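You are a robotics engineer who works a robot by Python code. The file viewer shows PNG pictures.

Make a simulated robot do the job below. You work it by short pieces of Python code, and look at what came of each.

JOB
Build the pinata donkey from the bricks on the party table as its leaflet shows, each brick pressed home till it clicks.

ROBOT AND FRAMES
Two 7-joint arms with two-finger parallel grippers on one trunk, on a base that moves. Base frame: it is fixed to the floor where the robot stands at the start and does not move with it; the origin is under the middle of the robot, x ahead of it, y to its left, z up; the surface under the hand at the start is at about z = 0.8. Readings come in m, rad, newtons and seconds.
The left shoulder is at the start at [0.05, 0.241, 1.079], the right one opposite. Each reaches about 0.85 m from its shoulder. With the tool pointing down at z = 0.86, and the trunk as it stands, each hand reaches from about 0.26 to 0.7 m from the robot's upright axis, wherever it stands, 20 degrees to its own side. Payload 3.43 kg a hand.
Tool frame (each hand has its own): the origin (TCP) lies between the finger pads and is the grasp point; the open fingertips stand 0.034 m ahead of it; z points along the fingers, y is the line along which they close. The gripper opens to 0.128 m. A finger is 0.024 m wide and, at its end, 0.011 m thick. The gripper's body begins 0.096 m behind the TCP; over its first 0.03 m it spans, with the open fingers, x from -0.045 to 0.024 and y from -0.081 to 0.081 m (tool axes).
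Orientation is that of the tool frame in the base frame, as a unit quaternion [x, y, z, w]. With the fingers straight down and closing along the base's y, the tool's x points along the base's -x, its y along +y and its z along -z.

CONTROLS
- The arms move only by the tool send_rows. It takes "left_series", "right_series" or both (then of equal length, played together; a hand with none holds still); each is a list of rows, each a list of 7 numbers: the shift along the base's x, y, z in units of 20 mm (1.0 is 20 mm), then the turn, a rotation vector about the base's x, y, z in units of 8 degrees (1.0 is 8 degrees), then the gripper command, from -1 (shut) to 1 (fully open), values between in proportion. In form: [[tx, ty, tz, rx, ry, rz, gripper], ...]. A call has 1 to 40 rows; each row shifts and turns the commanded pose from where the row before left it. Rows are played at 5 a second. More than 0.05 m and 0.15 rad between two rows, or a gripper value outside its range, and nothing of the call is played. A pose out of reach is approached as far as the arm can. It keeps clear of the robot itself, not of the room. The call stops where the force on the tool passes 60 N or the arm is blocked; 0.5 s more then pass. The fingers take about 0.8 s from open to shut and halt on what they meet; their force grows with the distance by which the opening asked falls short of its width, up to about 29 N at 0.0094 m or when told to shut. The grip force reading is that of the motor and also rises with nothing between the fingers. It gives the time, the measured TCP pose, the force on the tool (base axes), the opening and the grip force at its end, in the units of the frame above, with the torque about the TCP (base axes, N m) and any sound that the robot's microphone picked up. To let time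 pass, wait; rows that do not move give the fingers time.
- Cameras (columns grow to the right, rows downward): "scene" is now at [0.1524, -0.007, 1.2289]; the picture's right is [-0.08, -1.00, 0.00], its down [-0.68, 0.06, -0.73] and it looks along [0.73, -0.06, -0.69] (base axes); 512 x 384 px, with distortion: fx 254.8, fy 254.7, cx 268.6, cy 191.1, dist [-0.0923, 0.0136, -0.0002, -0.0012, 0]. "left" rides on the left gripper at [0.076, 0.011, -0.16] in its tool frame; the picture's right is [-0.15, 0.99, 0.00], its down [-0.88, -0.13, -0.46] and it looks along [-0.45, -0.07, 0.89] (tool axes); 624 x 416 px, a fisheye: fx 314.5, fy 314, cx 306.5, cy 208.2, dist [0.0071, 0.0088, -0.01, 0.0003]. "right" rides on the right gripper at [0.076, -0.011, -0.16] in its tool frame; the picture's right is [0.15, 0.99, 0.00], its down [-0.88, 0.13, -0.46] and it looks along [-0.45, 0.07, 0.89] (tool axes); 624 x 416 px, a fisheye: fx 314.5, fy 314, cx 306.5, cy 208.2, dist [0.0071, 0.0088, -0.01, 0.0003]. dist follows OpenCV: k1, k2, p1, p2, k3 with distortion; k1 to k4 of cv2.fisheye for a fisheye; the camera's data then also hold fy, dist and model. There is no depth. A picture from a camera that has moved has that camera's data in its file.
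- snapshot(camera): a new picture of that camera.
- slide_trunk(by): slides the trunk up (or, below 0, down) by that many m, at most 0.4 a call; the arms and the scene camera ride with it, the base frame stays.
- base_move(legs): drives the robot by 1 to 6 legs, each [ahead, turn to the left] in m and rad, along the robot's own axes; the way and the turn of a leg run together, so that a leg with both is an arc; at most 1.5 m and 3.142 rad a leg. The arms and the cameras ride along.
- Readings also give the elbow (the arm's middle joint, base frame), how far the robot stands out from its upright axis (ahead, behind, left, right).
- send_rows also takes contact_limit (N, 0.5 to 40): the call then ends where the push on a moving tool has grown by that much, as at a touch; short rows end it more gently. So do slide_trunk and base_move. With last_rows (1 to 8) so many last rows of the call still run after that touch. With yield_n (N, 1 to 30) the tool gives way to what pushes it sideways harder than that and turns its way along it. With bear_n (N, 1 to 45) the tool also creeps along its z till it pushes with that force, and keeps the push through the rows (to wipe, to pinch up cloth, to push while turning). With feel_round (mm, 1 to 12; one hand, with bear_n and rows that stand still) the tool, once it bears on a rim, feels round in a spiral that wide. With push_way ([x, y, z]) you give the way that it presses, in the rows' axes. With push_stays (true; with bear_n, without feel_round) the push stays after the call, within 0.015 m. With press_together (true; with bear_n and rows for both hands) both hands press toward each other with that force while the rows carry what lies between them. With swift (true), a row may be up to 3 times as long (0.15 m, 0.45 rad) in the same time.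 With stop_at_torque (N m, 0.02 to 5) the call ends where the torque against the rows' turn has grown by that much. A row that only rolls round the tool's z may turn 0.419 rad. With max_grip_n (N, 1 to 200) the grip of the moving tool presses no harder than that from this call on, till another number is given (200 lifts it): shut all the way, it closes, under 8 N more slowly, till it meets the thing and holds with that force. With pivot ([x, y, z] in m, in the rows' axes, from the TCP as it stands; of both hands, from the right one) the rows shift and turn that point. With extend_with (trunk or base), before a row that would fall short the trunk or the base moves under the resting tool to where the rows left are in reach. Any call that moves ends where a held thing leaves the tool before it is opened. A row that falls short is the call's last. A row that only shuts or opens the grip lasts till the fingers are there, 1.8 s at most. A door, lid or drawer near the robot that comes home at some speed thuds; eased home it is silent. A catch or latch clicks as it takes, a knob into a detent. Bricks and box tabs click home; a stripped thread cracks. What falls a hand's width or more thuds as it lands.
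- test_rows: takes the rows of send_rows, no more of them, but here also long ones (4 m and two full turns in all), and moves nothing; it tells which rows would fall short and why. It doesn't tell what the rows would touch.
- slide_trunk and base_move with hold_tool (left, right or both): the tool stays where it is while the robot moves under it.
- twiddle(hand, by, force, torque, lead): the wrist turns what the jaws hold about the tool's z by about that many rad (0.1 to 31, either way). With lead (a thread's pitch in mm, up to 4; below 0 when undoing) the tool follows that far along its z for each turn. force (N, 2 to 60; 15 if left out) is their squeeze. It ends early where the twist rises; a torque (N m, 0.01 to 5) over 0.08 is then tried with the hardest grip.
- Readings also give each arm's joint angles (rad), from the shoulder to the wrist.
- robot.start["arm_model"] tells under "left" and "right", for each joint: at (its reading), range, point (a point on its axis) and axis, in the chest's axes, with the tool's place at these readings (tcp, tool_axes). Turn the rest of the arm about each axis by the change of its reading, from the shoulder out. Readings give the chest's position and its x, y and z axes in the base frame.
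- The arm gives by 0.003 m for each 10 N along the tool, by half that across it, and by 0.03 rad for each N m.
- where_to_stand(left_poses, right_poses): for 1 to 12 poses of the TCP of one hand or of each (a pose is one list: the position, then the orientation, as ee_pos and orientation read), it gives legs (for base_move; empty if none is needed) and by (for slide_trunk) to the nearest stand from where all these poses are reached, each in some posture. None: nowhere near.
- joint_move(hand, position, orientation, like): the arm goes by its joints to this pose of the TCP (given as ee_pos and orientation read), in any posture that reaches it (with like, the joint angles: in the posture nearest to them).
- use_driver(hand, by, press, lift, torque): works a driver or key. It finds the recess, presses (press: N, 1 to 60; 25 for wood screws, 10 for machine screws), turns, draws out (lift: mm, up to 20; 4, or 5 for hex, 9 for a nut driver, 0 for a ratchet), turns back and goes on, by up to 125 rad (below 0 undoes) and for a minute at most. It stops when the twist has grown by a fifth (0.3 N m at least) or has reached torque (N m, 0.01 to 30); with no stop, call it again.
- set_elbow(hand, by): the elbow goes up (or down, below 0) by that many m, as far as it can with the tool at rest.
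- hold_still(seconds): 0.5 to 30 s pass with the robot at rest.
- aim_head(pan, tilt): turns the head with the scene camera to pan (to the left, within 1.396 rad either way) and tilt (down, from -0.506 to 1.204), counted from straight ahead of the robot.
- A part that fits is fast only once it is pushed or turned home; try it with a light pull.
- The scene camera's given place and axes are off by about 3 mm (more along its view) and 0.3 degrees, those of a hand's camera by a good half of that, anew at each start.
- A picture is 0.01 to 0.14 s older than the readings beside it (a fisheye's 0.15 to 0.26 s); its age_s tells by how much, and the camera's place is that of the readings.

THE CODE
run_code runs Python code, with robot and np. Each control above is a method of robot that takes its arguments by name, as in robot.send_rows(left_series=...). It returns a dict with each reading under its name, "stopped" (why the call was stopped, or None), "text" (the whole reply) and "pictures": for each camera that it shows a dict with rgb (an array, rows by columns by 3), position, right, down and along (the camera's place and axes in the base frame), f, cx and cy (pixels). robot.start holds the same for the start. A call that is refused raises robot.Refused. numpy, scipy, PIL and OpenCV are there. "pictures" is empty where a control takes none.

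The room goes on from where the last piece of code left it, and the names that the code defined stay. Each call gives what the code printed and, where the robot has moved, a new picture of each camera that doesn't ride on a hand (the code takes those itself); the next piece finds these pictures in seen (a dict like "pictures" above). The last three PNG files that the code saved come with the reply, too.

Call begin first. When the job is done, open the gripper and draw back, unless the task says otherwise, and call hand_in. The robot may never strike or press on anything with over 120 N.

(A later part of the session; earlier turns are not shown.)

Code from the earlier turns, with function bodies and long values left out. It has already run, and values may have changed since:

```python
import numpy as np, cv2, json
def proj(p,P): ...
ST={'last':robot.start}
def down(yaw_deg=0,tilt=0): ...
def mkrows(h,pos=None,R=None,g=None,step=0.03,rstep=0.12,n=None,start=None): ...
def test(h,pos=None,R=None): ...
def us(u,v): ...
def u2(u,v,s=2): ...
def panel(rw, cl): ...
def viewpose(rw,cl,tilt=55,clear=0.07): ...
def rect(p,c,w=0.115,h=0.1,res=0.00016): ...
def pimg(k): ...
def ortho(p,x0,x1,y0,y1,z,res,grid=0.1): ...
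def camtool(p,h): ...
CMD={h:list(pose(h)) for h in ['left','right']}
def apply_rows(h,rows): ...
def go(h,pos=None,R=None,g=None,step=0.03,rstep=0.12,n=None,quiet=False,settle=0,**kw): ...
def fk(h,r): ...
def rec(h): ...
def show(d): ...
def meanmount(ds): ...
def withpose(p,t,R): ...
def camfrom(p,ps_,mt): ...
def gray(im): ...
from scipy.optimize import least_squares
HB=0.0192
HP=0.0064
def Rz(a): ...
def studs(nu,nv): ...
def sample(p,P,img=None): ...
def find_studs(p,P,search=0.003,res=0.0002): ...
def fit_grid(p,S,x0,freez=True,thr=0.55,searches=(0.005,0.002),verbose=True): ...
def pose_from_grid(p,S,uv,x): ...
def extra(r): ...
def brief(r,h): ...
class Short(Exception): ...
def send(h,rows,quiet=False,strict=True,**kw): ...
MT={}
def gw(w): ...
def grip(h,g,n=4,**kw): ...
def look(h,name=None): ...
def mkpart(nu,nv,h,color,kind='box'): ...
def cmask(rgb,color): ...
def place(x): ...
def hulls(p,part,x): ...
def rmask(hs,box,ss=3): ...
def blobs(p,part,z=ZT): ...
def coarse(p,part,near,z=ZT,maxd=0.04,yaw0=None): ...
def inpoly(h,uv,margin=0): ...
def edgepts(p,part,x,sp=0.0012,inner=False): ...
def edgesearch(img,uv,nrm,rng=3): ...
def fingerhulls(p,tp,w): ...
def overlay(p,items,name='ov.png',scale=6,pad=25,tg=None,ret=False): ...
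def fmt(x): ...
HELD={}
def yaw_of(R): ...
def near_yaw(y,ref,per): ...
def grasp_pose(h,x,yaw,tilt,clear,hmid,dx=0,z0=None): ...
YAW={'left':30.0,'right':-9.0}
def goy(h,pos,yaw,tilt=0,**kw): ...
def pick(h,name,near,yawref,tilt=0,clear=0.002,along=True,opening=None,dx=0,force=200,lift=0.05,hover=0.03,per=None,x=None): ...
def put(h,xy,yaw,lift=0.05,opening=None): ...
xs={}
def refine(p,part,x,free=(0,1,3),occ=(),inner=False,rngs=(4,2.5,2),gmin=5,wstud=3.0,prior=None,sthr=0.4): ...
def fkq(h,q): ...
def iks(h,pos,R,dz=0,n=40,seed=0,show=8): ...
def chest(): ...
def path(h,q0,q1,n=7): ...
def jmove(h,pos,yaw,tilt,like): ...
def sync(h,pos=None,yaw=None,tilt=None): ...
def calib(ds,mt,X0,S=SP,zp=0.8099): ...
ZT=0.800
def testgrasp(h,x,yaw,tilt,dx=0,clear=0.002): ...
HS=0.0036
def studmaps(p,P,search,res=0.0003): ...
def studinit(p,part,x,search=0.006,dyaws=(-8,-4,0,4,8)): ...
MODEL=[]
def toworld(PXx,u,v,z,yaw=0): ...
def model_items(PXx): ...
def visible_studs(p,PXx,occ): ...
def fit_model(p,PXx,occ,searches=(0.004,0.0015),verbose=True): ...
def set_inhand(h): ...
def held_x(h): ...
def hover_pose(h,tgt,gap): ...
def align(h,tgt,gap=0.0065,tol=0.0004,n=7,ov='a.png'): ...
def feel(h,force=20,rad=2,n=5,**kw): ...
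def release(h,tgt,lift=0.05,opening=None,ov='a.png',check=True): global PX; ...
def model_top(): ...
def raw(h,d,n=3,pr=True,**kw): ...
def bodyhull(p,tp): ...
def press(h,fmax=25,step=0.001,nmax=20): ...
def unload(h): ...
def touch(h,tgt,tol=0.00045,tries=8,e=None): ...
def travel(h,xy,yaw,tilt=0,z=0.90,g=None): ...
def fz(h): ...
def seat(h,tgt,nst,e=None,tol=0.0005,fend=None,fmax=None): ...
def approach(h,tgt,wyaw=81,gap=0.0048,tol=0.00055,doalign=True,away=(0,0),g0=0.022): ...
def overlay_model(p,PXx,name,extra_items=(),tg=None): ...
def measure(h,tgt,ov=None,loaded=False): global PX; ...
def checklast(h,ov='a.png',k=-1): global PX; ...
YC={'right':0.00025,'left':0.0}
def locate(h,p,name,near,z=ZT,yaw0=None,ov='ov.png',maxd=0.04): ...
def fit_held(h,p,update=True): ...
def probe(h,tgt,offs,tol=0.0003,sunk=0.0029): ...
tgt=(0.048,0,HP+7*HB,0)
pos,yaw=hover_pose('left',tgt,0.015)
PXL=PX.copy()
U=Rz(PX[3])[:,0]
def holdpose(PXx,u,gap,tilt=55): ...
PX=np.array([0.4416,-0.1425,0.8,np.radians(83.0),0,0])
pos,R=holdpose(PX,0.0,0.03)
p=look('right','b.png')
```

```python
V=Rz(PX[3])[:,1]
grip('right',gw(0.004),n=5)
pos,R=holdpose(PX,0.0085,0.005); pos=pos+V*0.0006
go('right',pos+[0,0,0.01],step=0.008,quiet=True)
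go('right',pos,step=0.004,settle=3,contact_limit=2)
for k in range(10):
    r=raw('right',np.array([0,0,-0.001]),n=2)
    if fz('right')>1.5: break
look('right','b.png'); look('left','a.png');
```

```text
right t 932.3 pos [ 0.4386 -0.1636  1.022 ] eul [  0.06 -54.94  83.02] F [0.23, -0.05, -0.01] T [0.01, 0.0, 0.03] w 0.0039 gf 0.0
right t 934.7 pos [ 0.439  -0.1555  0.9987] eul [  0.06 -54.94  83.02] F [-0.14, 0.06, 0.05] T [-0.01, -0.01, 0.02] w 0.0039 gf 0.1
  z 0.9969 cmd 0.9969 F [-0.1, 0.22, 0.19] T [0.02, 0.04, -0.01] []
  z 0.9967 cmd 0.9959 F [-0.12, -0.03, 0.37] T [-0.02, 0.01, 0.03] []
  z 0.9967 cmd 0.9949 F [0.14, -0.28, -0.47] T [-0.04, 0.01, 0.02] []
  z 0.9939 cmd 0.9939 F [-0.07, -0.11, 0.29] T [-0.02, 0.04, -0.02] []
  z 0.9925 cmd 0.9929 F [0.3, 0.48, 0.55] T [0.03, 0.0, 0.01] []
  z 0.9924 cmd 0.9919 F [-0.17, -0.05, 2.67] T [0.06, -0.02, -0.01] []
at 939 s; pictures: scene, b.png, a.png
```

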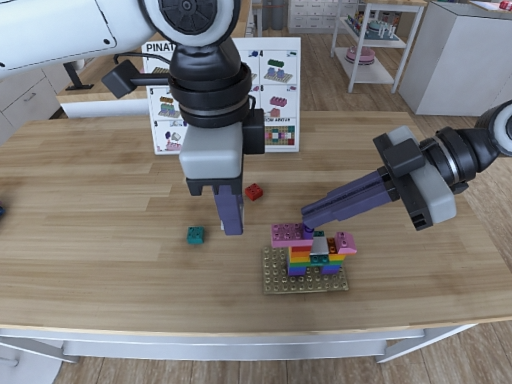

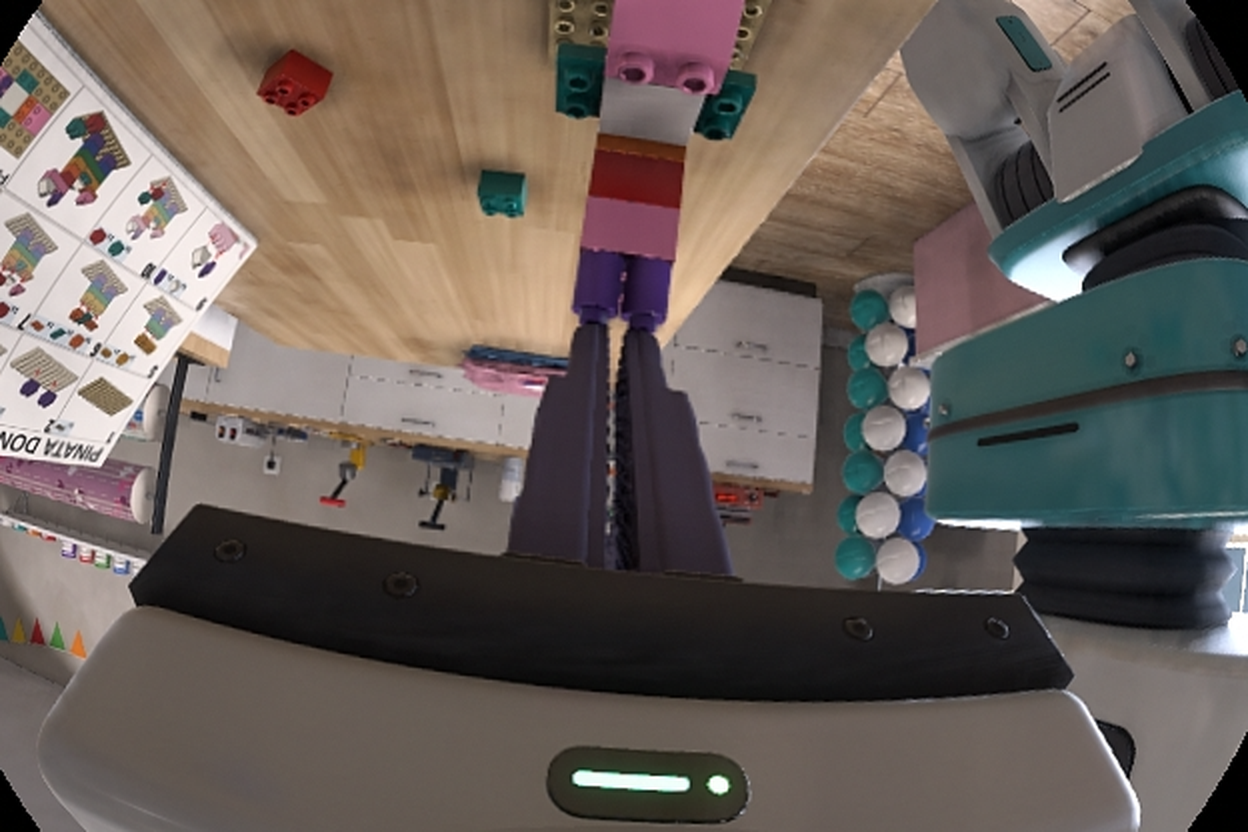

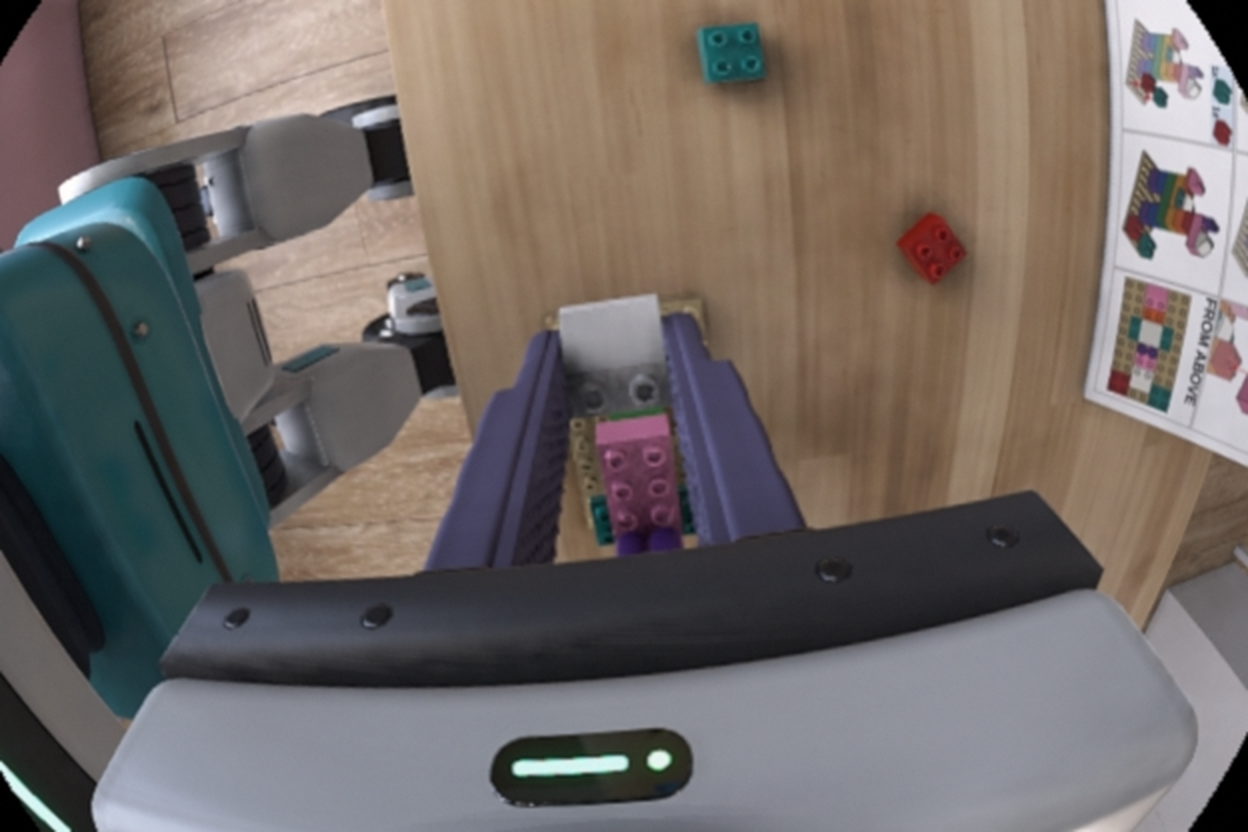

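```python
raw('right',np.array([0,0,0.004]),n=2)
PXR=PX.copy(); PX=PXL.copy()
EDG=[]   # extra model edges (plate coordinates) used in the fit
def fit_model(p,PXx,occ,searches=(0.004,0.0015),verbose=True,thr=0.5):
    x=np.array(PXx,float); x[2]=ZT; x[4:]=0; img=p['rgb'].astype(np.float32)
    for it,s in enumerate(searches):
        S=visible_studs(p,x,occ); R,t=place(x); uv,sc=find_studs(p,S@R.T+t,s); ok=sc>thr; S,uv=S[ok],uv[ok]
        if len(S)<5: raise RuntimeError('too few studs %d'%len(S))
        EP=np.zeros((0,3))
        if EDG and it>0:
            EP=np.concatenate([np.linspace(a,b,n) for a,b,n in EDG]); ET=np.concatenate([np.tile(np.subtract(b,a)/np.linalg.norm(np.subtract(b,a)),(n,1)) for a,b,n in EDG])
            eu=proj(p,EP@R.T+t); tg=proj(p,(EP+ET*1e-4)@R.T+t)-eu; tg/=np.linalg.norm(tg,axis=1)[:,None]; nr=tg[:,::-1]*[1,-1]
            d,g=edgesearch(img,eu,nr,2); k=g>5
            for hh in occ: k&=~inpoly(hh,eu,2)
            EP,nr,et=EP[k],nr[k],(eu+nr*d[:,None])[k]
        def f(v):
            R,t=place(v); out=[(proj(p,S@R.T+t)-uv).ravel()/0.3]
            if len(EP): out.append(((proj(p,EP@R.T+t)-et)*nr).sum(1)/0.5)
            return np.r_[np.concatenate(out),(v[2]-ZT)/0.0005,v[4:]/0.0015]
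        o=least_squares(f,x,loss='soft_l1',f_scale=1.5,x_scale=[1e-3]*3+[1e-2]*3); x=o.x
    rs=np.linalg.norm(o.fun[:2*len(S)].reshape(-1,2),axis=1)*0.3
    if verbose: print(' plate',fmt(x),'n',len(S),'res %.2f'%np.median(rs))
    return x,S,uv
z0=HP+6*HB; z1=z0+HB; a=0.0638; b=0.0158
EDG=[((a,-0.013,z0),(a,0.013,z0),5),((a,-b,z0+0.004),(a,-b,z1-0.005),4),((a,b,z0+0.004),(a,b,z1-0.005),4)]
pos,yaw=hover_pose('left',tgt,0.016)
go('left',pos+U*0.03,quiet=True,step=0.015)
r=goy('left',pos,yaw,step=0.008,settle=3,contact_limit=3)
print(r['right_mean force'])
measure('left',tgt,'a.png');
```

```text
z 0.9955 cmd 0.9959 F [-0.09, 0.12, -0.09] T [0.0, 0.01, -0.02] []
left t 942.6 pos [ 0.4468 -0.0976  0.9946] eul [ -0.06  -0.25 -98.03] F [-0.14, 0.06, -0.06] T [0.0, 0.0, 0.02] w 0.0313 gf 29.1
[0.21, -0.29, 0.17]
 held e [2.54 0.06] 0.3 s [ 2.59 -0.44] 0.0 1 | plate z 0.7995 n 12 | ERR [  0.67   0.03 -17.74] yaw 0.67
at 943 s; pictures: scene, a.png
```

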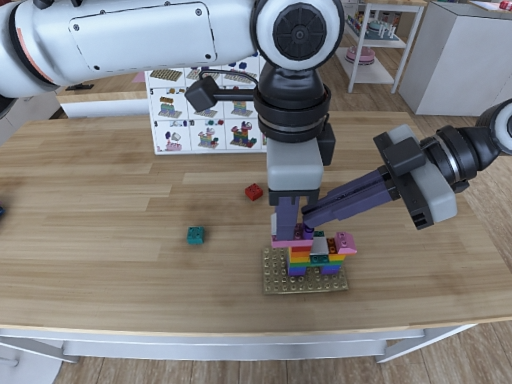

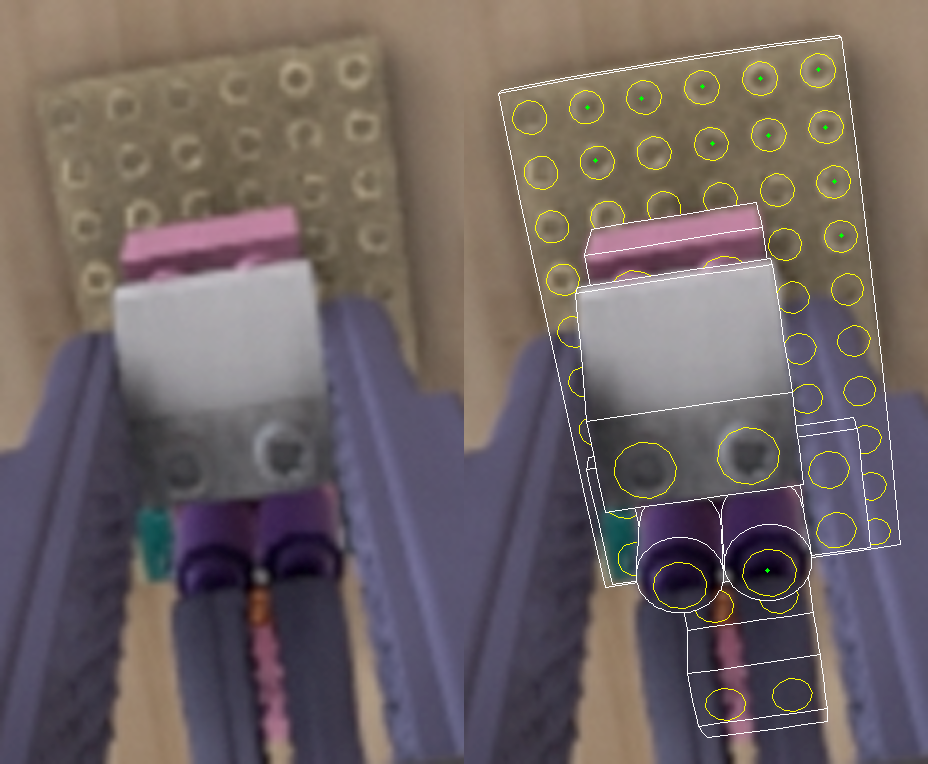

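```python
pos,yaw=hover_pose('left',tgt,0.006); r=goy('left',pos,yaw,step=0.005,settle=3,contact_limit=2)
e=align('left',tgt,gap=0.005,tol=0.0004,n=9)
print(e)
def lighttouch(h,tgt,f=1.6):
    for k in range(8):
        r=raw(h,np.array([0,0,-0.0007]),n=3)
        if fz(h)>f: break
    return measure(h,tgt,'a.png',loaded=True)
e,ey,p=lighttouch('left',tgt)
```

```text
left t 944.0 pos [ 0.4474 -0.095   0.9821] eul [  0.01  -0.16 -97.29] F [0.2, 0.06, 0.23] T [0.03, -0.03, 0.0] w 0.0313 gf 28.9
 held e [ 2.43 -0.02] -0.1 s [ 2.55 -0.44] 0.0 1 | plate z 0.8000 n 10 | ERR [-1.14  1.08 -5.38] yaw -0.04
 held e [2.3 0.1] 0.1 s [ 2.51 -0.55] 0.0 1 | plate z 0.7996 n 9 | ERR [ 0.17  0.06 -5.85] yaw -0.14
[-0.      0.0002 -0.0059]
  z 0.9825 cmd 0.9817 F [0.09, 0.23, -0.03] T [0.01, -0.02, -0.02] []
  z 0.9805 cmd 0.9810 F [-0.01, -0.34, -0.17] T [-0.01, -0.03, -0.01] []
  z 0.9805 cmd 0.9803 F [-0.19, -0.11, 0.15] T [-0.02, -0.01, -0.03] []
  z 0.9802 cmd 0.9796 F [0.18, 0.35, 0.44] T [0.07, -0.01, 0.02] []
  z 0.9797 cmd 0.9789 F [0.32, 0.62, 1.57] T [0.01, 0.02, 0.0] []
  z 0.9788 cmd 0.9782 F [0.15, 0.25, 2.62] T [0.04, -0.01, 0.05] []
 held e [2.31 0.04] 0.0 s [ 2.54 -0.58] 0.0 1 | plate z 0.8000 n 11 | ERR [ 0.5  -0.57 -1.92] yaw 0.02
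at 950 s; pictures: scene, a.png
```

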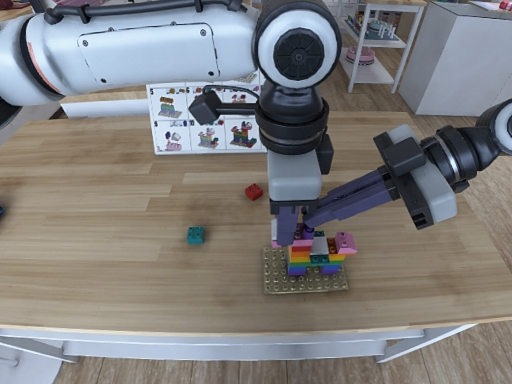

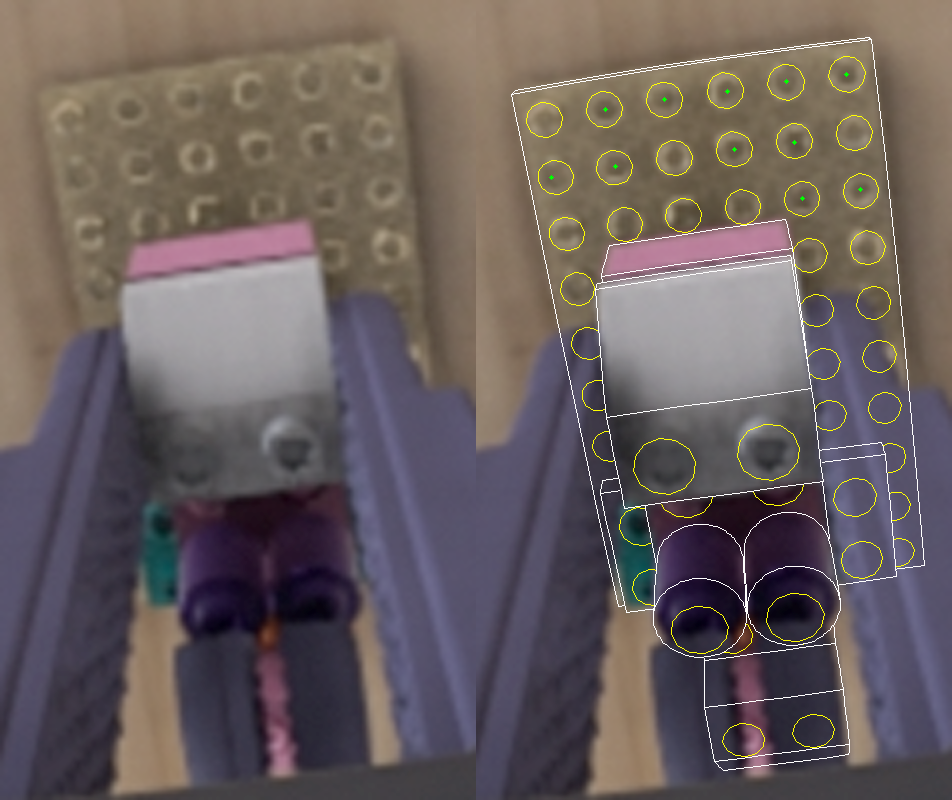

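```python
def both():
    r=ST['last']; print('   L z %.4f'%r['left_ee_pos'][2],r.get('left_mean force',r['left_force']),' R z %.4f'%r['right_ee_pos'][2],r.get('right_mean force',r['right_force']),extra(r))
for k in range(14):
    r=ST['last']; F=np.array(r.get('right_mean force',r['right_force']))
    lat=np.where(np.abs(F[:2])>0.8,F[:2]*0.00008,0)
    r=raw('right',np.r_[lat,-0.001],n=3,pr=False); both()
    F=np.array(r['right_mean force'])
    if F[2]>10.5 or np.hypot(F[0],F[1])>2.6: break
```

```text
L z 0.9788 [0.44, -0.03, 2.42]  R z 0.9953 [-0.27, 0.19, 0.39] []
   L z 0.9788 [-0.13, -0.28, 2.62]  R z 0.9939 [-0.21, -0.23, -0.12] []
   L z 0.9788 [0.41, -0.55, 2.52]  R z 0.9937 [-0.15, -0.02, 1.63] []
   L z 0.9788 [0.14, 0.23, 2.33]  R z 0.9935 [-0.12, -0.03, 4.69] []
   L z 0.9788 [0.48, -0.13, 2.82]  R z 0.9935 [-0.09, 0.06, 4.72] []
   L z 0.9788 [1.09, 0.23, 2.61]  R z 0.9934 [-0.48, -0.41, 6.82] []
   L z 0.9787 [1.13, -0.5, 2.05]  R z 0.9928 [-0.04, 0.06, 10.42] []
   L z 0.9787 [1.43, -0.32, 2.5]  R z 0.9928 [-0.57, 0.01, 10.0] []
   L z 0.9787 [1.65, -0.61, 2.32]  R z 0.9927 [-0.28, -0.38, 12.07] []
at 958 s; pictures: scene
```

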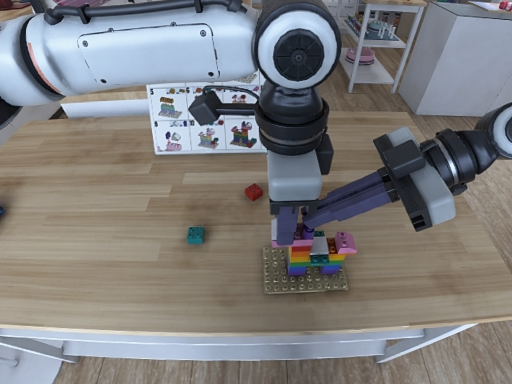

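```python
ok=False
for k in range(12):
    r=raw('left',np.array([0,0,-0.0009]),n=3,pr=False); both()
    if 'click' in r['text']: ok=True; break
    if fz('left')>12.5 or fz('right')<7 or r['stopped']: break
print(ok)
measure('left',tgt,'a.png',loaded=True); look('right','b.png');
```

```text
L z 0.9786 [1.62, -0.2, 4.66]  R z 0.9927 [-0.2, 0.36, 12.16] []
   L z 0.9784 [1.23, 0.21, 6.48]  R z 0.9927 [-0.07, 0.14, 12.04] []
   L z 0.9784 [1.86, -0.11, 6.14]  R z 0.9927 [0.04, -0.27, 11.8] []
   L z 0.9794 [1.67, 0.09, 8.58]  R z 0.9927 [-0.48, -0.05, 11.86] []
   L z 0.9791 [1.25, 0.32, 10.2]  R z 0.9927 [0.15, 0.04, 11.56] []
   L z 0.9762 [1.69, 0.2, 8.56]  R z 0.9927 [-0.14, 0.0, 12.0] []
   L z 0.9766 [1.46, 1.12, 8.98]  R z 0.9927 [0.03, -0.04, 11.84] ['heard: click']
True
 held e [ 2.55 -0.09] -0.4 s [ 2.53 -0.49] 0.0 1 | plate z 0.8002 n 14 | ERR [ 0.29 -0.61  0.49] yaw 0.01
at 965 s; pictures: scene, a.png, b.png
```

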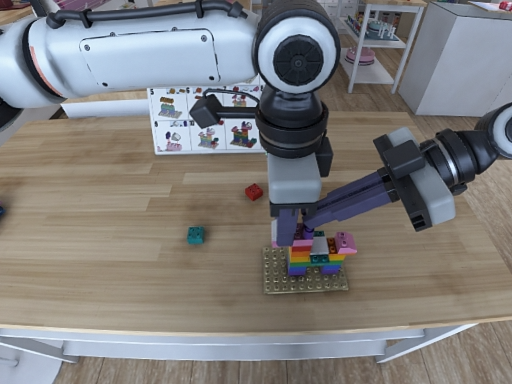

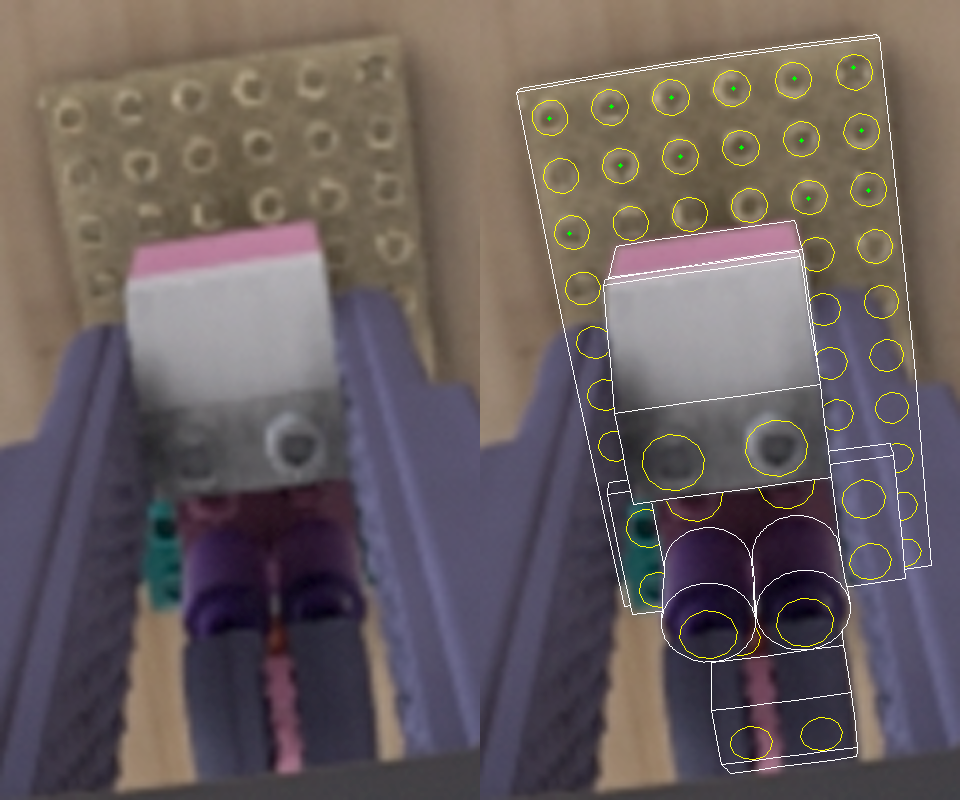

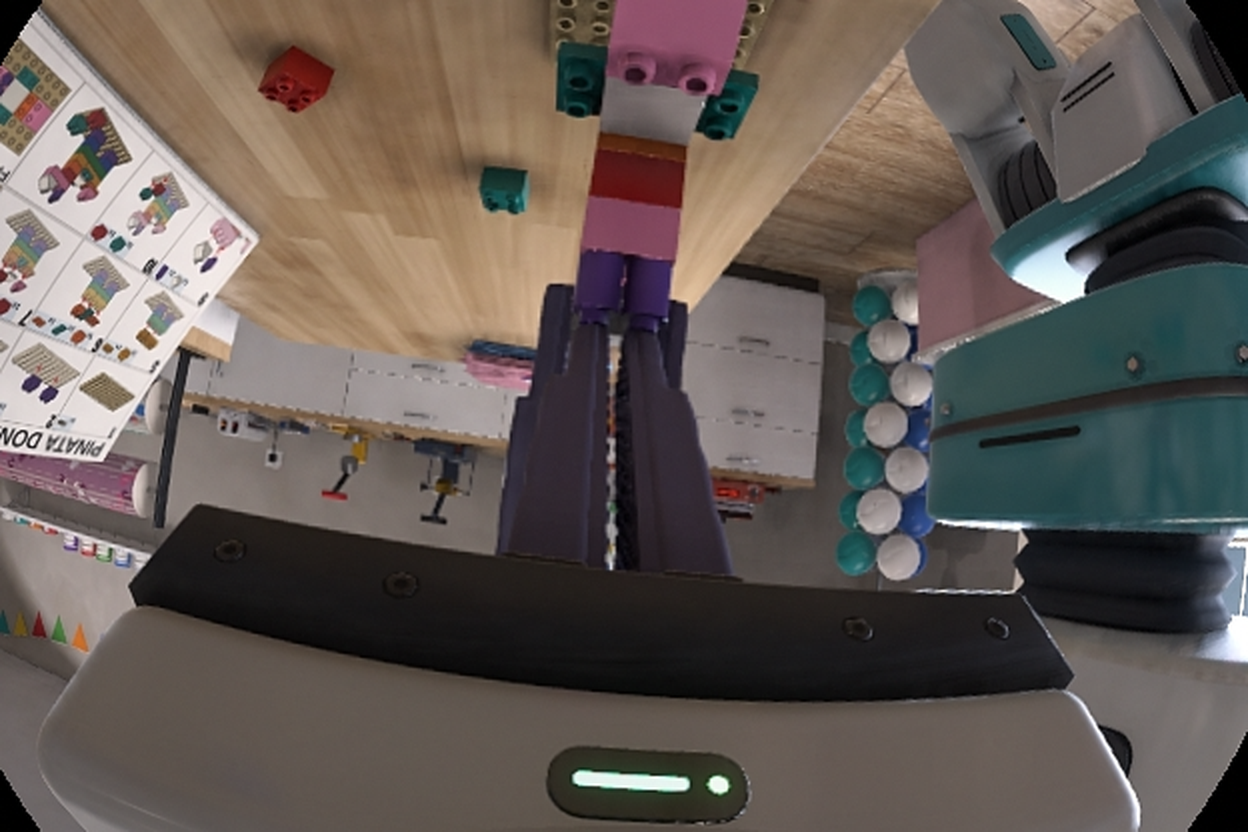

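```python
r=raw('left',np.array([0,0,-0.0009]),n=3,pr=False); both()
r=raw('left',np.array([0,0,0.002]),n=2,pr=False); both()
r=raw('left',np.array([0,0,(fz('left')-1)/2700]),n=3,pr=False); both()
send('left',[[0,0,0,0,0,0,gw(0.048)]]*4,quiet=True,strict=False); both()
r=raw('right',np.array([0,0,0.003]),n=2,pr=False); both()
r=raw('right',np.array([0,0,0.008]),n=2,pr=False); both()
go('left',CMD['left'][0]+[0,0,0.03]+U*0.005,step=0.008,quiet=True)
MODEL.append(('wslope',)+tuple(tgt)); del HELD['left']
go('right',CMD['right'][0]+[0,0,0.02]-U*0.06,step=0.015,quiet=True)
grip('left',gw(0.1),n=3,quiet=True)
checklast('left','a.png')
goy('right',[0.42,-0.36,1.04],82,0,g=gw(0.08))
```

```text
L z 0.9766 [1.13, 0.67, 10.86]  R z 0.9927 [-0.15, -0.35, 12.12] []
   L z 0.9766 [1.43, -0.31, 6.14]  R z 0.9927 [0.16, 0.23, 11.9] []
   L z 0.9767 [1.82, -0.78, 2.0]  R z 0.9928 [-0.43, 0.08, 11.71] []
   L z 0.9757 [0.57, -0.14, 0.53]  R z 0.9928 [-0.11, 0.04, 11.94] []
   L z 0.9757 [0.42, 0.29, 0.17]  R z 0.9930 [-0.84, -0.19, 6.25] []
   L z 0.9757 [-0.14, -0.36, -0.1]  R z 0.9971 [0.0, 0.18, 0.39] []
 plate [0.4411 -0.1402 0.8005] yaw 82.58 rp -0.02 -0.22 n 15 res 0.32
 stud offsets u,v mm [[-0.1, 0.0], [-0.3, -0.0]]
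right t 976.5 pos [ 0.4194 -0.3603  1.041 ] eul [ 0.01 -0.16 82.13] F [0.0, 0.6, 0.0] T [0.02, -0.01, 0.02] w 0.0797 gf 0.1
at 976 s; pictures: scene, a.png
```

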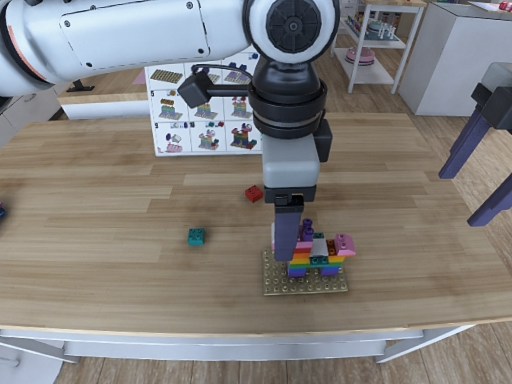

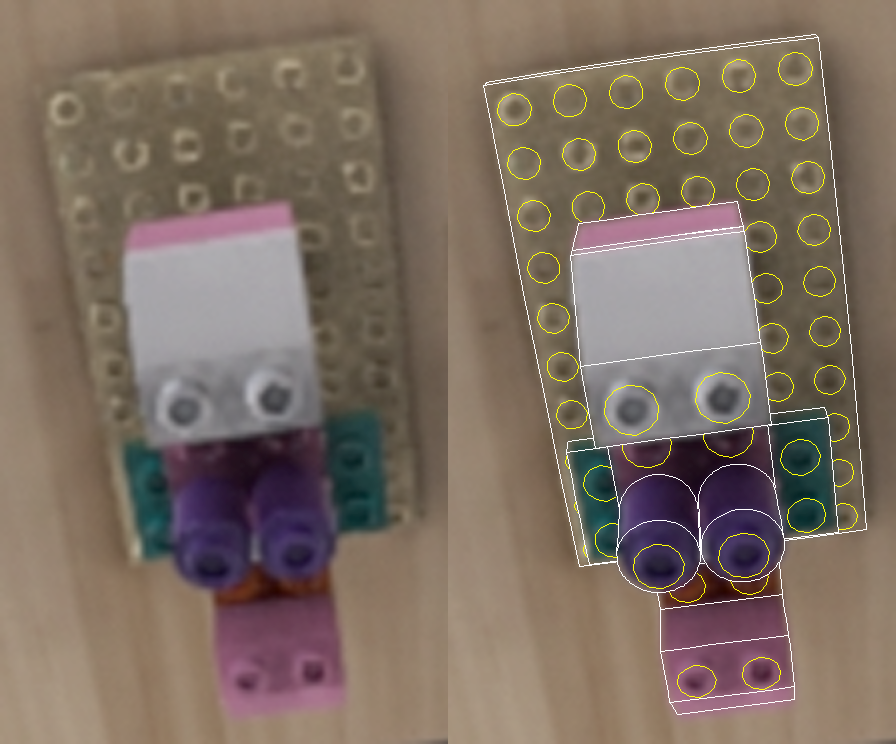

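```python
EDG=[]; PX=PXR.copy()
go('left',CMD['left'][0]+[0,0,0.02]+U*0.08,quiet=True)
goy('left',[0.50,0.42,1.03],-60,0)
goy('right',[0.52,-0.10,1.04],173,-25,quiet=True)
goy('right',[0.535,0.072,1.0],173,-25,quiet=True)
print(ST['last']['right_joint angles'],ST['last']['right_elbow'])
go('right',[0.535,0.072,0.89],settle=3); sync('right')
print(ST['last']['right_joint angles'],ST['last']['right_elbow'])
x,_=locate('right',look('right','a.png'),'t22',[0.55,0.07])
```

```text
left t 981.0 pos [0.4985 0.4185 1.0294] eul [ -0.4   -0.23 -60.1 ] F [0.1, -0.2, -0.6] T [0.03, 0.0, 0.01] w 0.0995 gf 0.1
[1.815, -0.244, -1.557, 1.438, 1.374, -1.593, -1.501] [0.4013, -0.2152, 1.2137]
right t 987.3 pos [0.535  0.072  0.8908] eul [  0.12  25.35 173.21] F [0.09, -0.25, -0.3] T [0.02, 0.02, 0.0] w 0.0797 gf 0.0
[1.641, -0.258, -1.751, 1.463, 1.218, -1.442, -1.403] [0.4083, -0.2118, 1.1577]
t22 iou 0.84 stud 0.79 | [0.5503 0.0708 0.8000] yaw 83.78 n 96 res 0.17 bias -0.44 studs 4 [ 0.25 -0.35]
at 988 s; pictures: scene, a.png, ov.png
```

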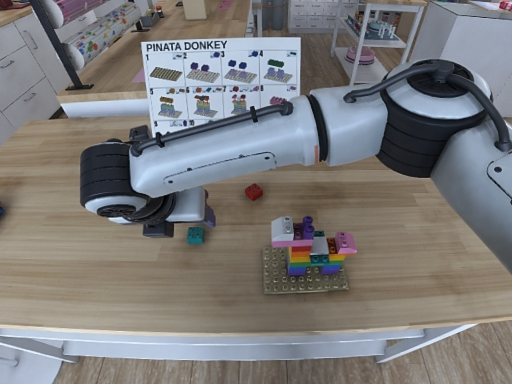

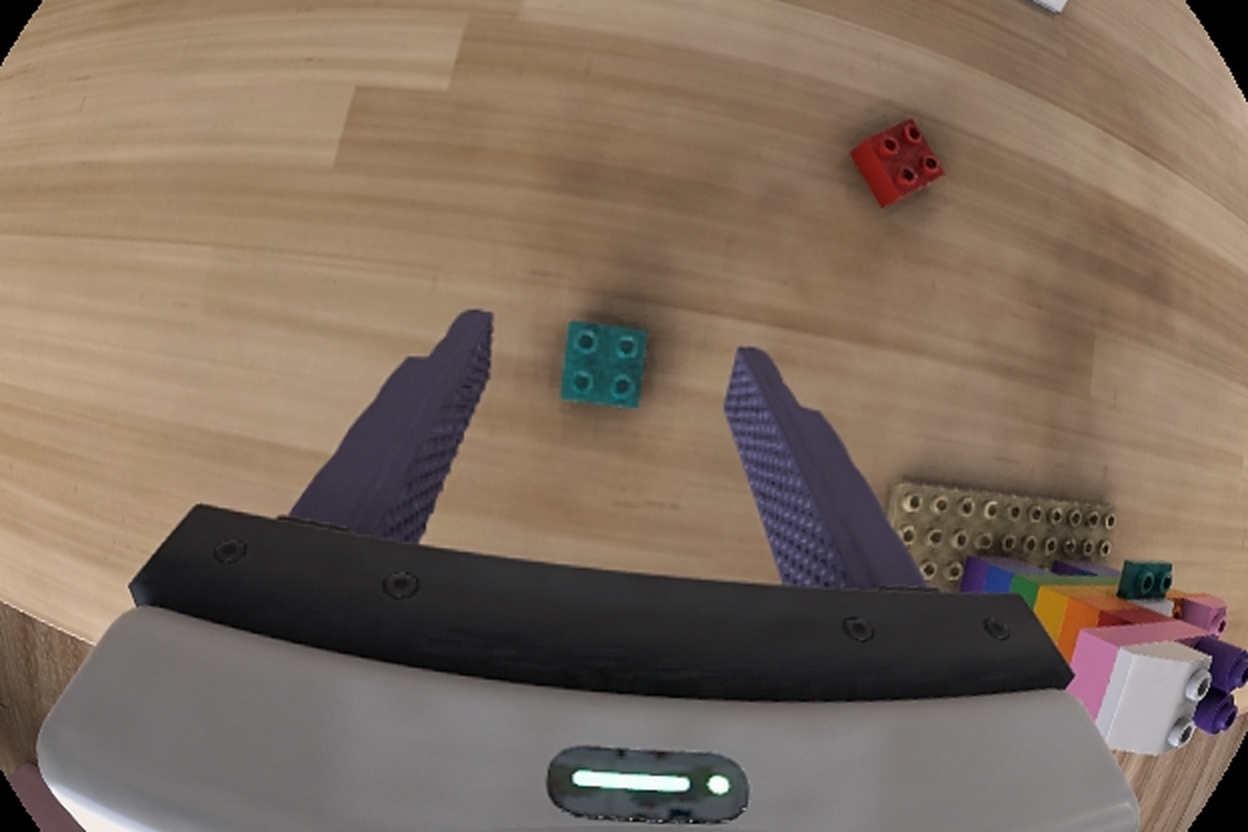

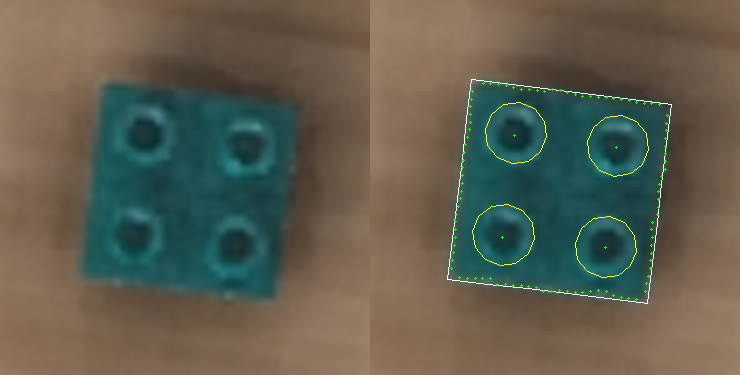

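```python
pick('right','t22',x,173,tilt=-25,x=x,clear=0.0052,dx=-0.005,lift=0.04)
set_inhand('right'); HELD['right']['wyaw']=83
tgt=(0.064,0.032,HP,0)
pos,yaw=hover_pose('right',tgt,0.03); print(pos,yaw)
test('right',pos+U*0.07,down(yaw,-25))
goy('right',pos+U*0.07,yaw,-25,step=0.015,rstep=0.08,settle=3)
print(ST['last']['right_joint angles'],ST['last']['right_elbow'])
look('right','b.png');
def campos(h): t,R=CMD[h]; return Rz(PX[3]).T@(t+R.apply(MT[h][0])-PX[:3])
print('camera in model frame',campos('right'))
```

```text
t22 iou 0.85 stud 0.79 | [0.5503 0.0697 0.8000] yaw 83.98 n 96 res 0.16 bias -0.48 studs 4 [ 0.18 -0.36]
right t 993.1 pos [0.5413 0.0714 0.8391] eul [  0.08  25.1  174.03] F [0.0, 0.06, -0.06] T [0.0, 0.0, 0.02] w 0.0308 gf 28.8
right t 994.4 pos [0.5408 0.0705 0.881 ] eul [  0.08  25.1  174.03] F [-0.2, -0.19, 0.19] T [-0.03, 0.03, 0.0] w 0.0308 gf 29.0
[ 0.4188 -0.0659  0.8775] 83.0
right hand would fall short: row 4, 5, 6, 7, 8, 9, 10, 11 (row 4: the arm would meet the robot's body; short by 0.008 m and 0.105 rad; another posture of the arm reaches the last pose; with extend_with the robot looks for a place from which the rows are in reach)
  >> ["right hand out of reach, approached as far as the arm can: row 7 (row 7: the arm would meet the robot's body; short by 0.006 m and 0.07 rad)"]
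  resync 90.9 mm 63.1 deg
right t 996.5 pos [0.5061 0.0502 0.8793] eul [ -0.14  24.95 146.03] F [0.9, 0.8, -0.1] T [-0.04, 0.03, -0.01] w 0.0308 gf 28.9
Traceback (most recent call last):
  File "code104", line 7, in <module>
    goy('right',pos+U*0.07,yaw,-25,step=0.015,rstep=0.08,settle=3)
    ~~~^^^^^^^^^^^^^^^^^^^^^^^^^^^^^^^^^^^^^^^^^^^^^^^^^^^^^^^^^^^
  File "code29", line 19, in goy
    try: r=go(h,p0+(pos-p0)*k/n,down(y0+(yaw-y0)*k/n,tilt),**kk)
           ~~^^^^^^^^^^^^^^^^^^^^^^^^^^^^^^^^^^^^^^^^^^^^^^^^^^^
  File "code15", line 21, in go
    return send(h,rows,quiet=quiet,**kw)
  File "code19", line 22, in send
    brief(r,h); raise Short()
                ^^^^^^^^^^^^^
Short
at 996 s; pictures: scene, ov.png
```

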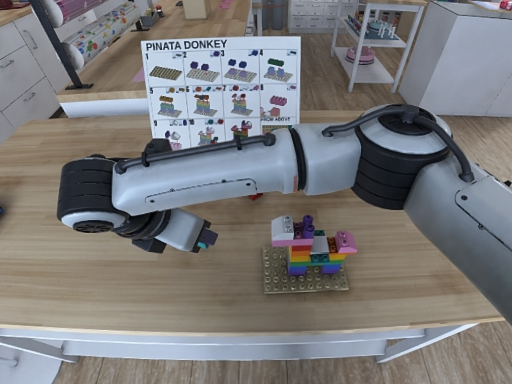

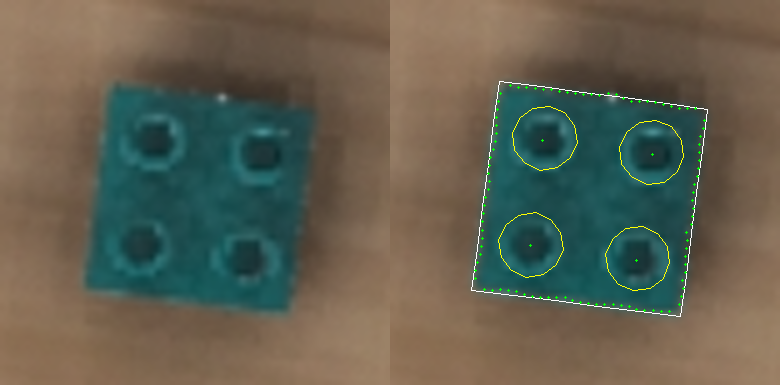

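```python
print(YAW['right'],CMD['right'][0],ST['last']['right_joint angles'],ST['last']['right_elbow'])
WP=[([0.505,0.02,0.879],146),([0.475,-0.012,0.879],115),(pos+U*0.033,83),(pos,83),(pos-[0,0,0.035],83)]
def testpath(h,WP,tilt):
    rows=[];st=CMD[h]
    for P_,y in WP:
        rows+=mkrows(h,P_,down(y,tilt),start=st,step=0.02,rstep=0.12); st=(np.array(P_),down(y,tilt))
    t=robot.test_rows(**{h+'_series':rows})['text']; print(len(rows),t); return 'every row' in t
okp=testpath('right',WP,-25)
```

```text
146.0895519798342 [0.5061 0.0502 0.8793] [1.499, -0.314, -1.656, 1.41, 1.148, -1.74, -0.998] [0.404, -0.193, 1.1141]
16 every row is in reach
at 996 s; pictures: scene
```

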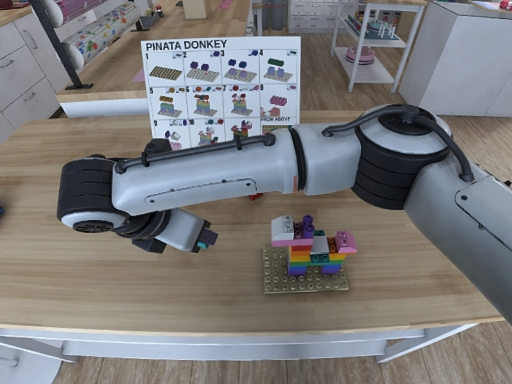

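```python
def elbow_ok():
    e=ST['last']['right_elbow']; print('  joints',ST['last']['right_joint angles'],'elbow',e)
    if e[2]<1.075: raise RuntimeError('elbow low')
for P_,y in WP[:3]:
    goy('right',P_,y,-25,step=0.012,rstep=0.08,settle=2,quiet=True); elbow_ok()
def campos(h): t,R=CMD[h]; return Rz(PX[3]).T@(t+R.apply(MT[h][0])-PX[:3])
print('camera in model frame',campos('right'))
look('right','b.png'); look('left','c.png')
measure('right',tgt,'a.png');
```

```text
joints [1.501, -0.211, -1.656, 1.539, 1.145, -1.749, -0.976] elbow [0.4073, -0.2233, 1.114]
  joints [1.593, -0.234, -1.735, 1.482, 1.422, -1.796, -0.466] elbow [0.4073, -0.2177, 1.1409]
  joints [1.655, -0.204, -1.792, 1.522, 1.714, -1.77, 0.091] elbow [0.4104, -0.2272, 1.1604]
camera in model frame [0.1044 0.0206 0.2542]
 held e [-9.23 23.44] -0.2 s [-9.09  0.24] 0.0 2 | plate z 0.8000 n 23 | ERR [-32.52   0.57 -30.01] yaw -0.56
at 1001 s; pictures: scene, b.png, c.png, a.png
```

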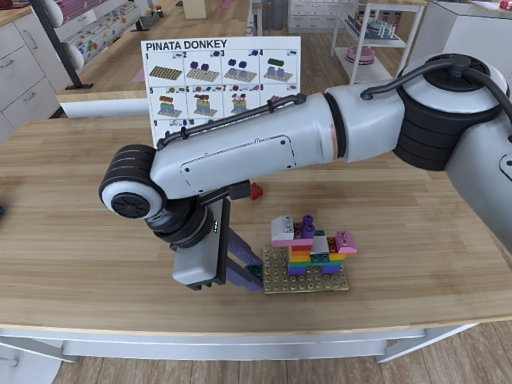

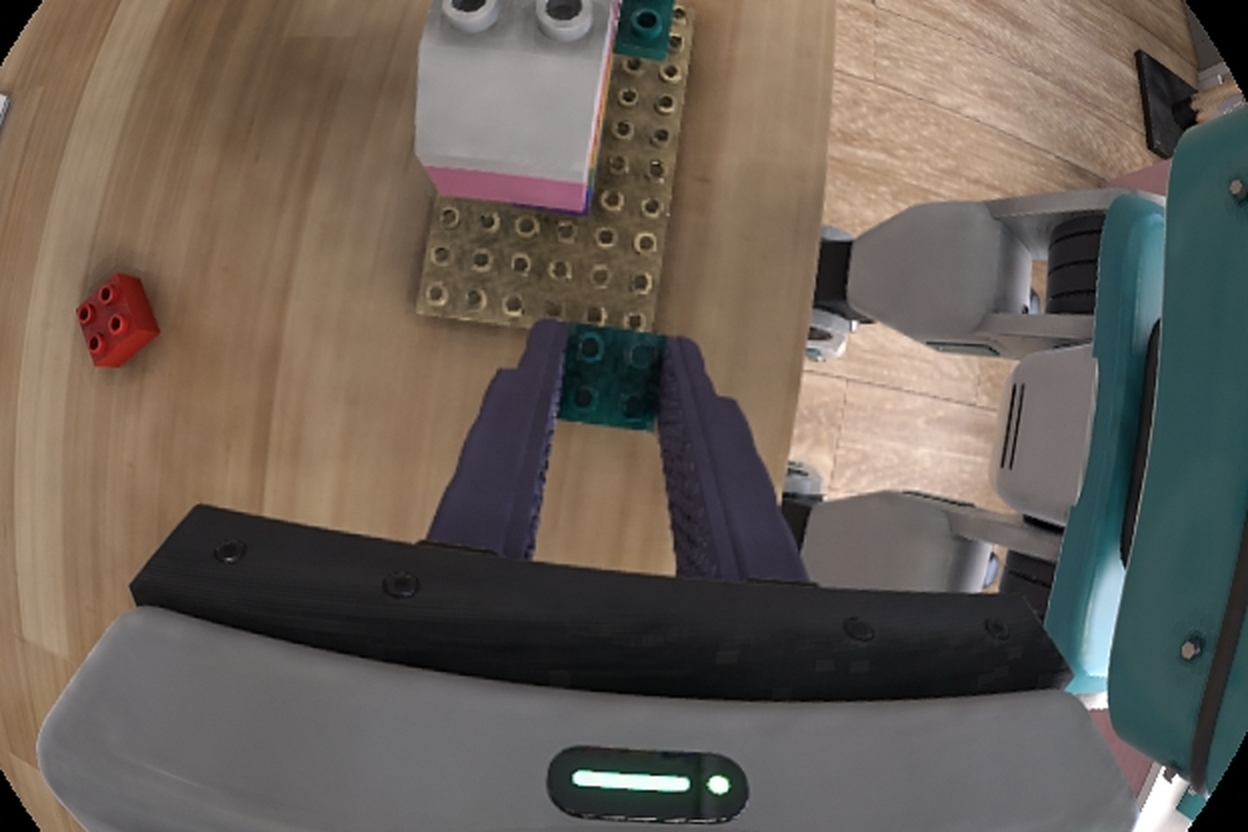

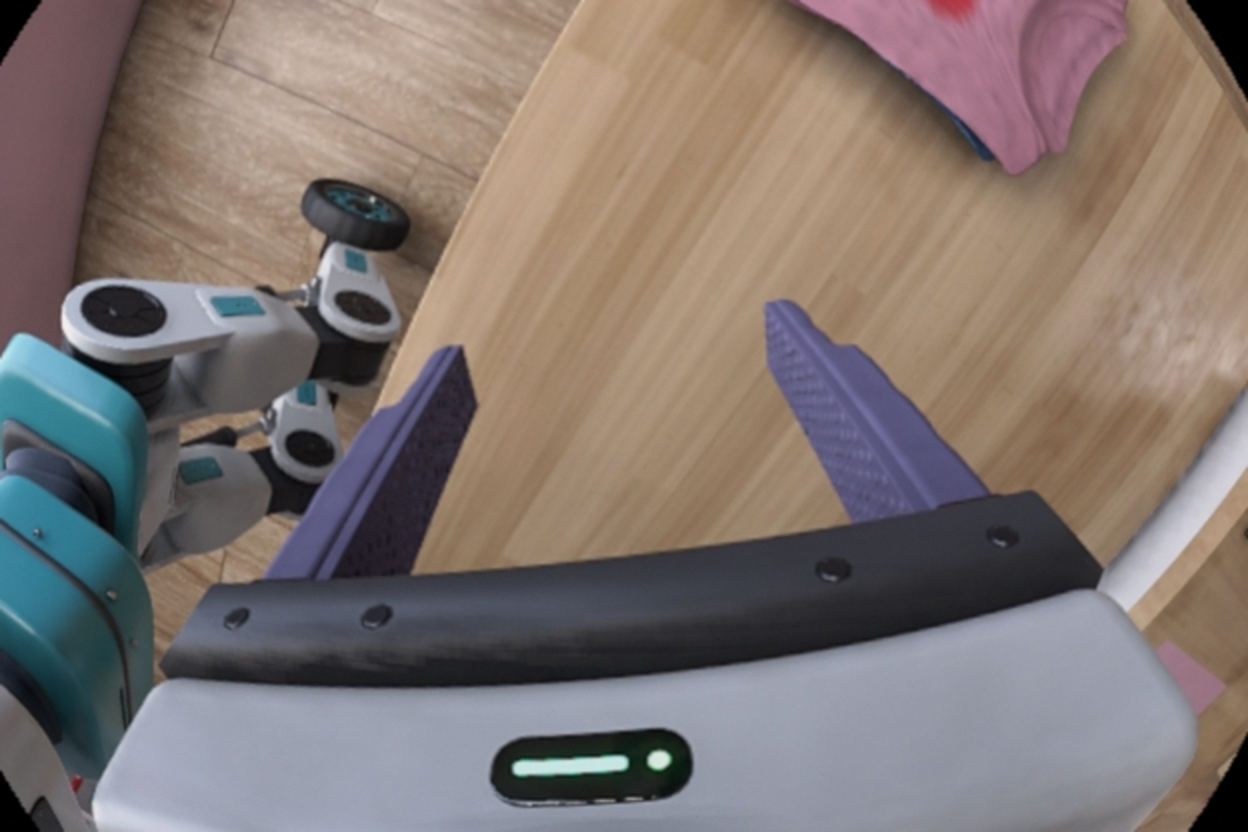

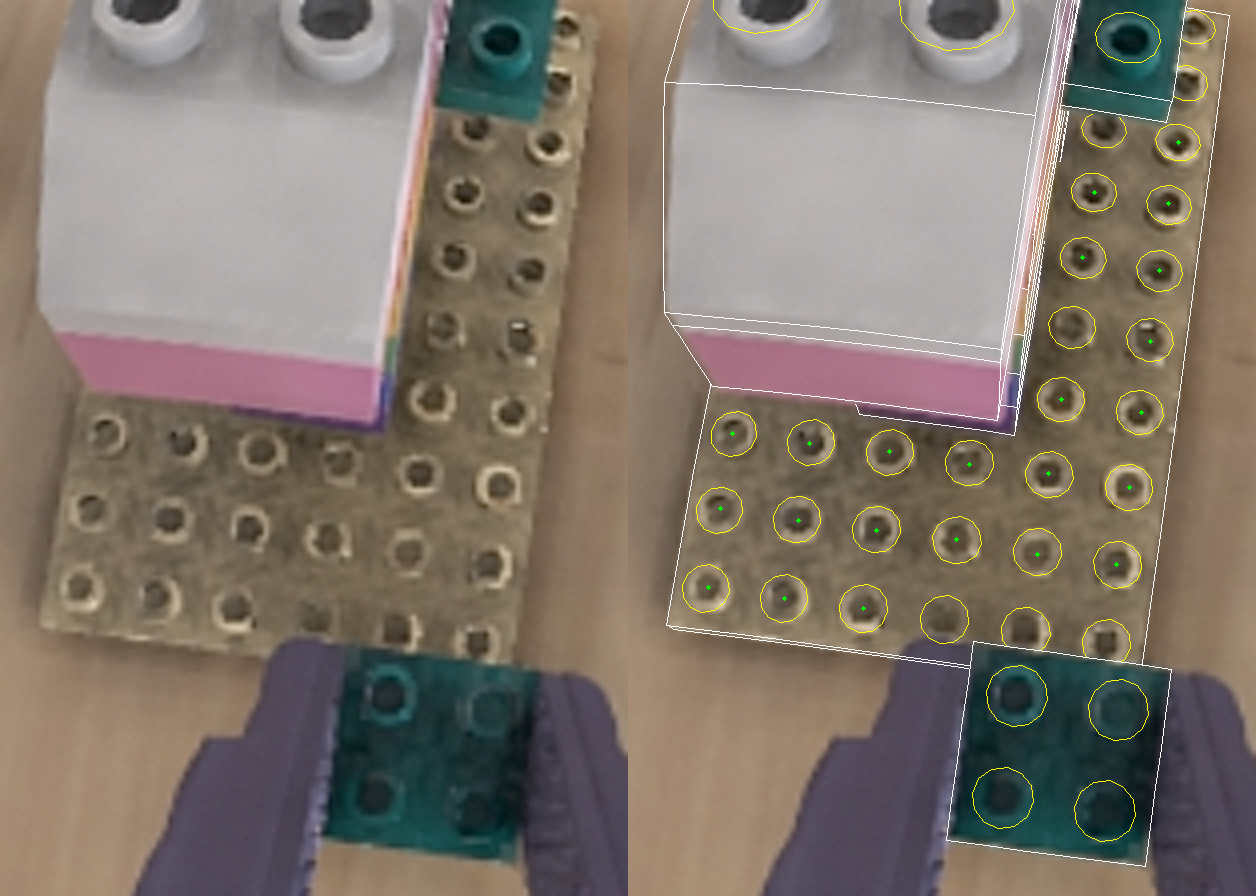

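```python
pos,yaw=hover_pose('right',tgt,0.018)
r=goy('right',pos,yaw,-25,step=0.006,settle=3,contact_limit=2); elbow_ok()
assert not r['stopped']
measure('right',tgt,'a.png')
pos,yaw=hover_pose('right',tgt,0.006)
r=goy('right',pos,yaw,-25,step=0.005,settle=3,contact_limit=2); elbow_ok()
assert not r['stopped']
e=align('right',tgt,gap=0.0048,tol=0.00055)
```

```text
right t 1003.4 pos [ 0.4202 -0.0657  0.8668] eul [ 0.28 24.88 83.01] F [-0.04, 0.24, 0.23] T [0.02, 0.03, -0.01] w 0.0308 gf 29.5
  joints [1.642, -0.105, -1.819, 1.637, 1.684, -1.744, 0.115] elbow [0.4118, -0.2602, 1.1571]
 held e [-8.8  22.81] 2.5 s [-9.2   0.28] -0.1 2 | plate z 0.7996 n 13 | ERR [  0.53   1.19 -18.91] yaw -0.46
right t 1004.8 pos [ 0.4175 -0.0638  0.8529] eul [ 0.23 24.97 82.41] F [0.28, -0.19, -0.15] T [0.01, -0.05, 0.0] w 0.0308 gf 28.9
  joints [1.618, -0.113, -1.838, 1.625, 1.663, -1.726, 0.126] elbow [0.4113, -0.2547, 1.1461]
 held e [-8.88 -0.28] -0.5 s [-9.21  0.35] -0.3 2 | plate z 0.7998 n 13 | ERR [-0.49 -0.1  -5.72] yaw 0.32
at 1005 s; pictures: scene, a.png
```

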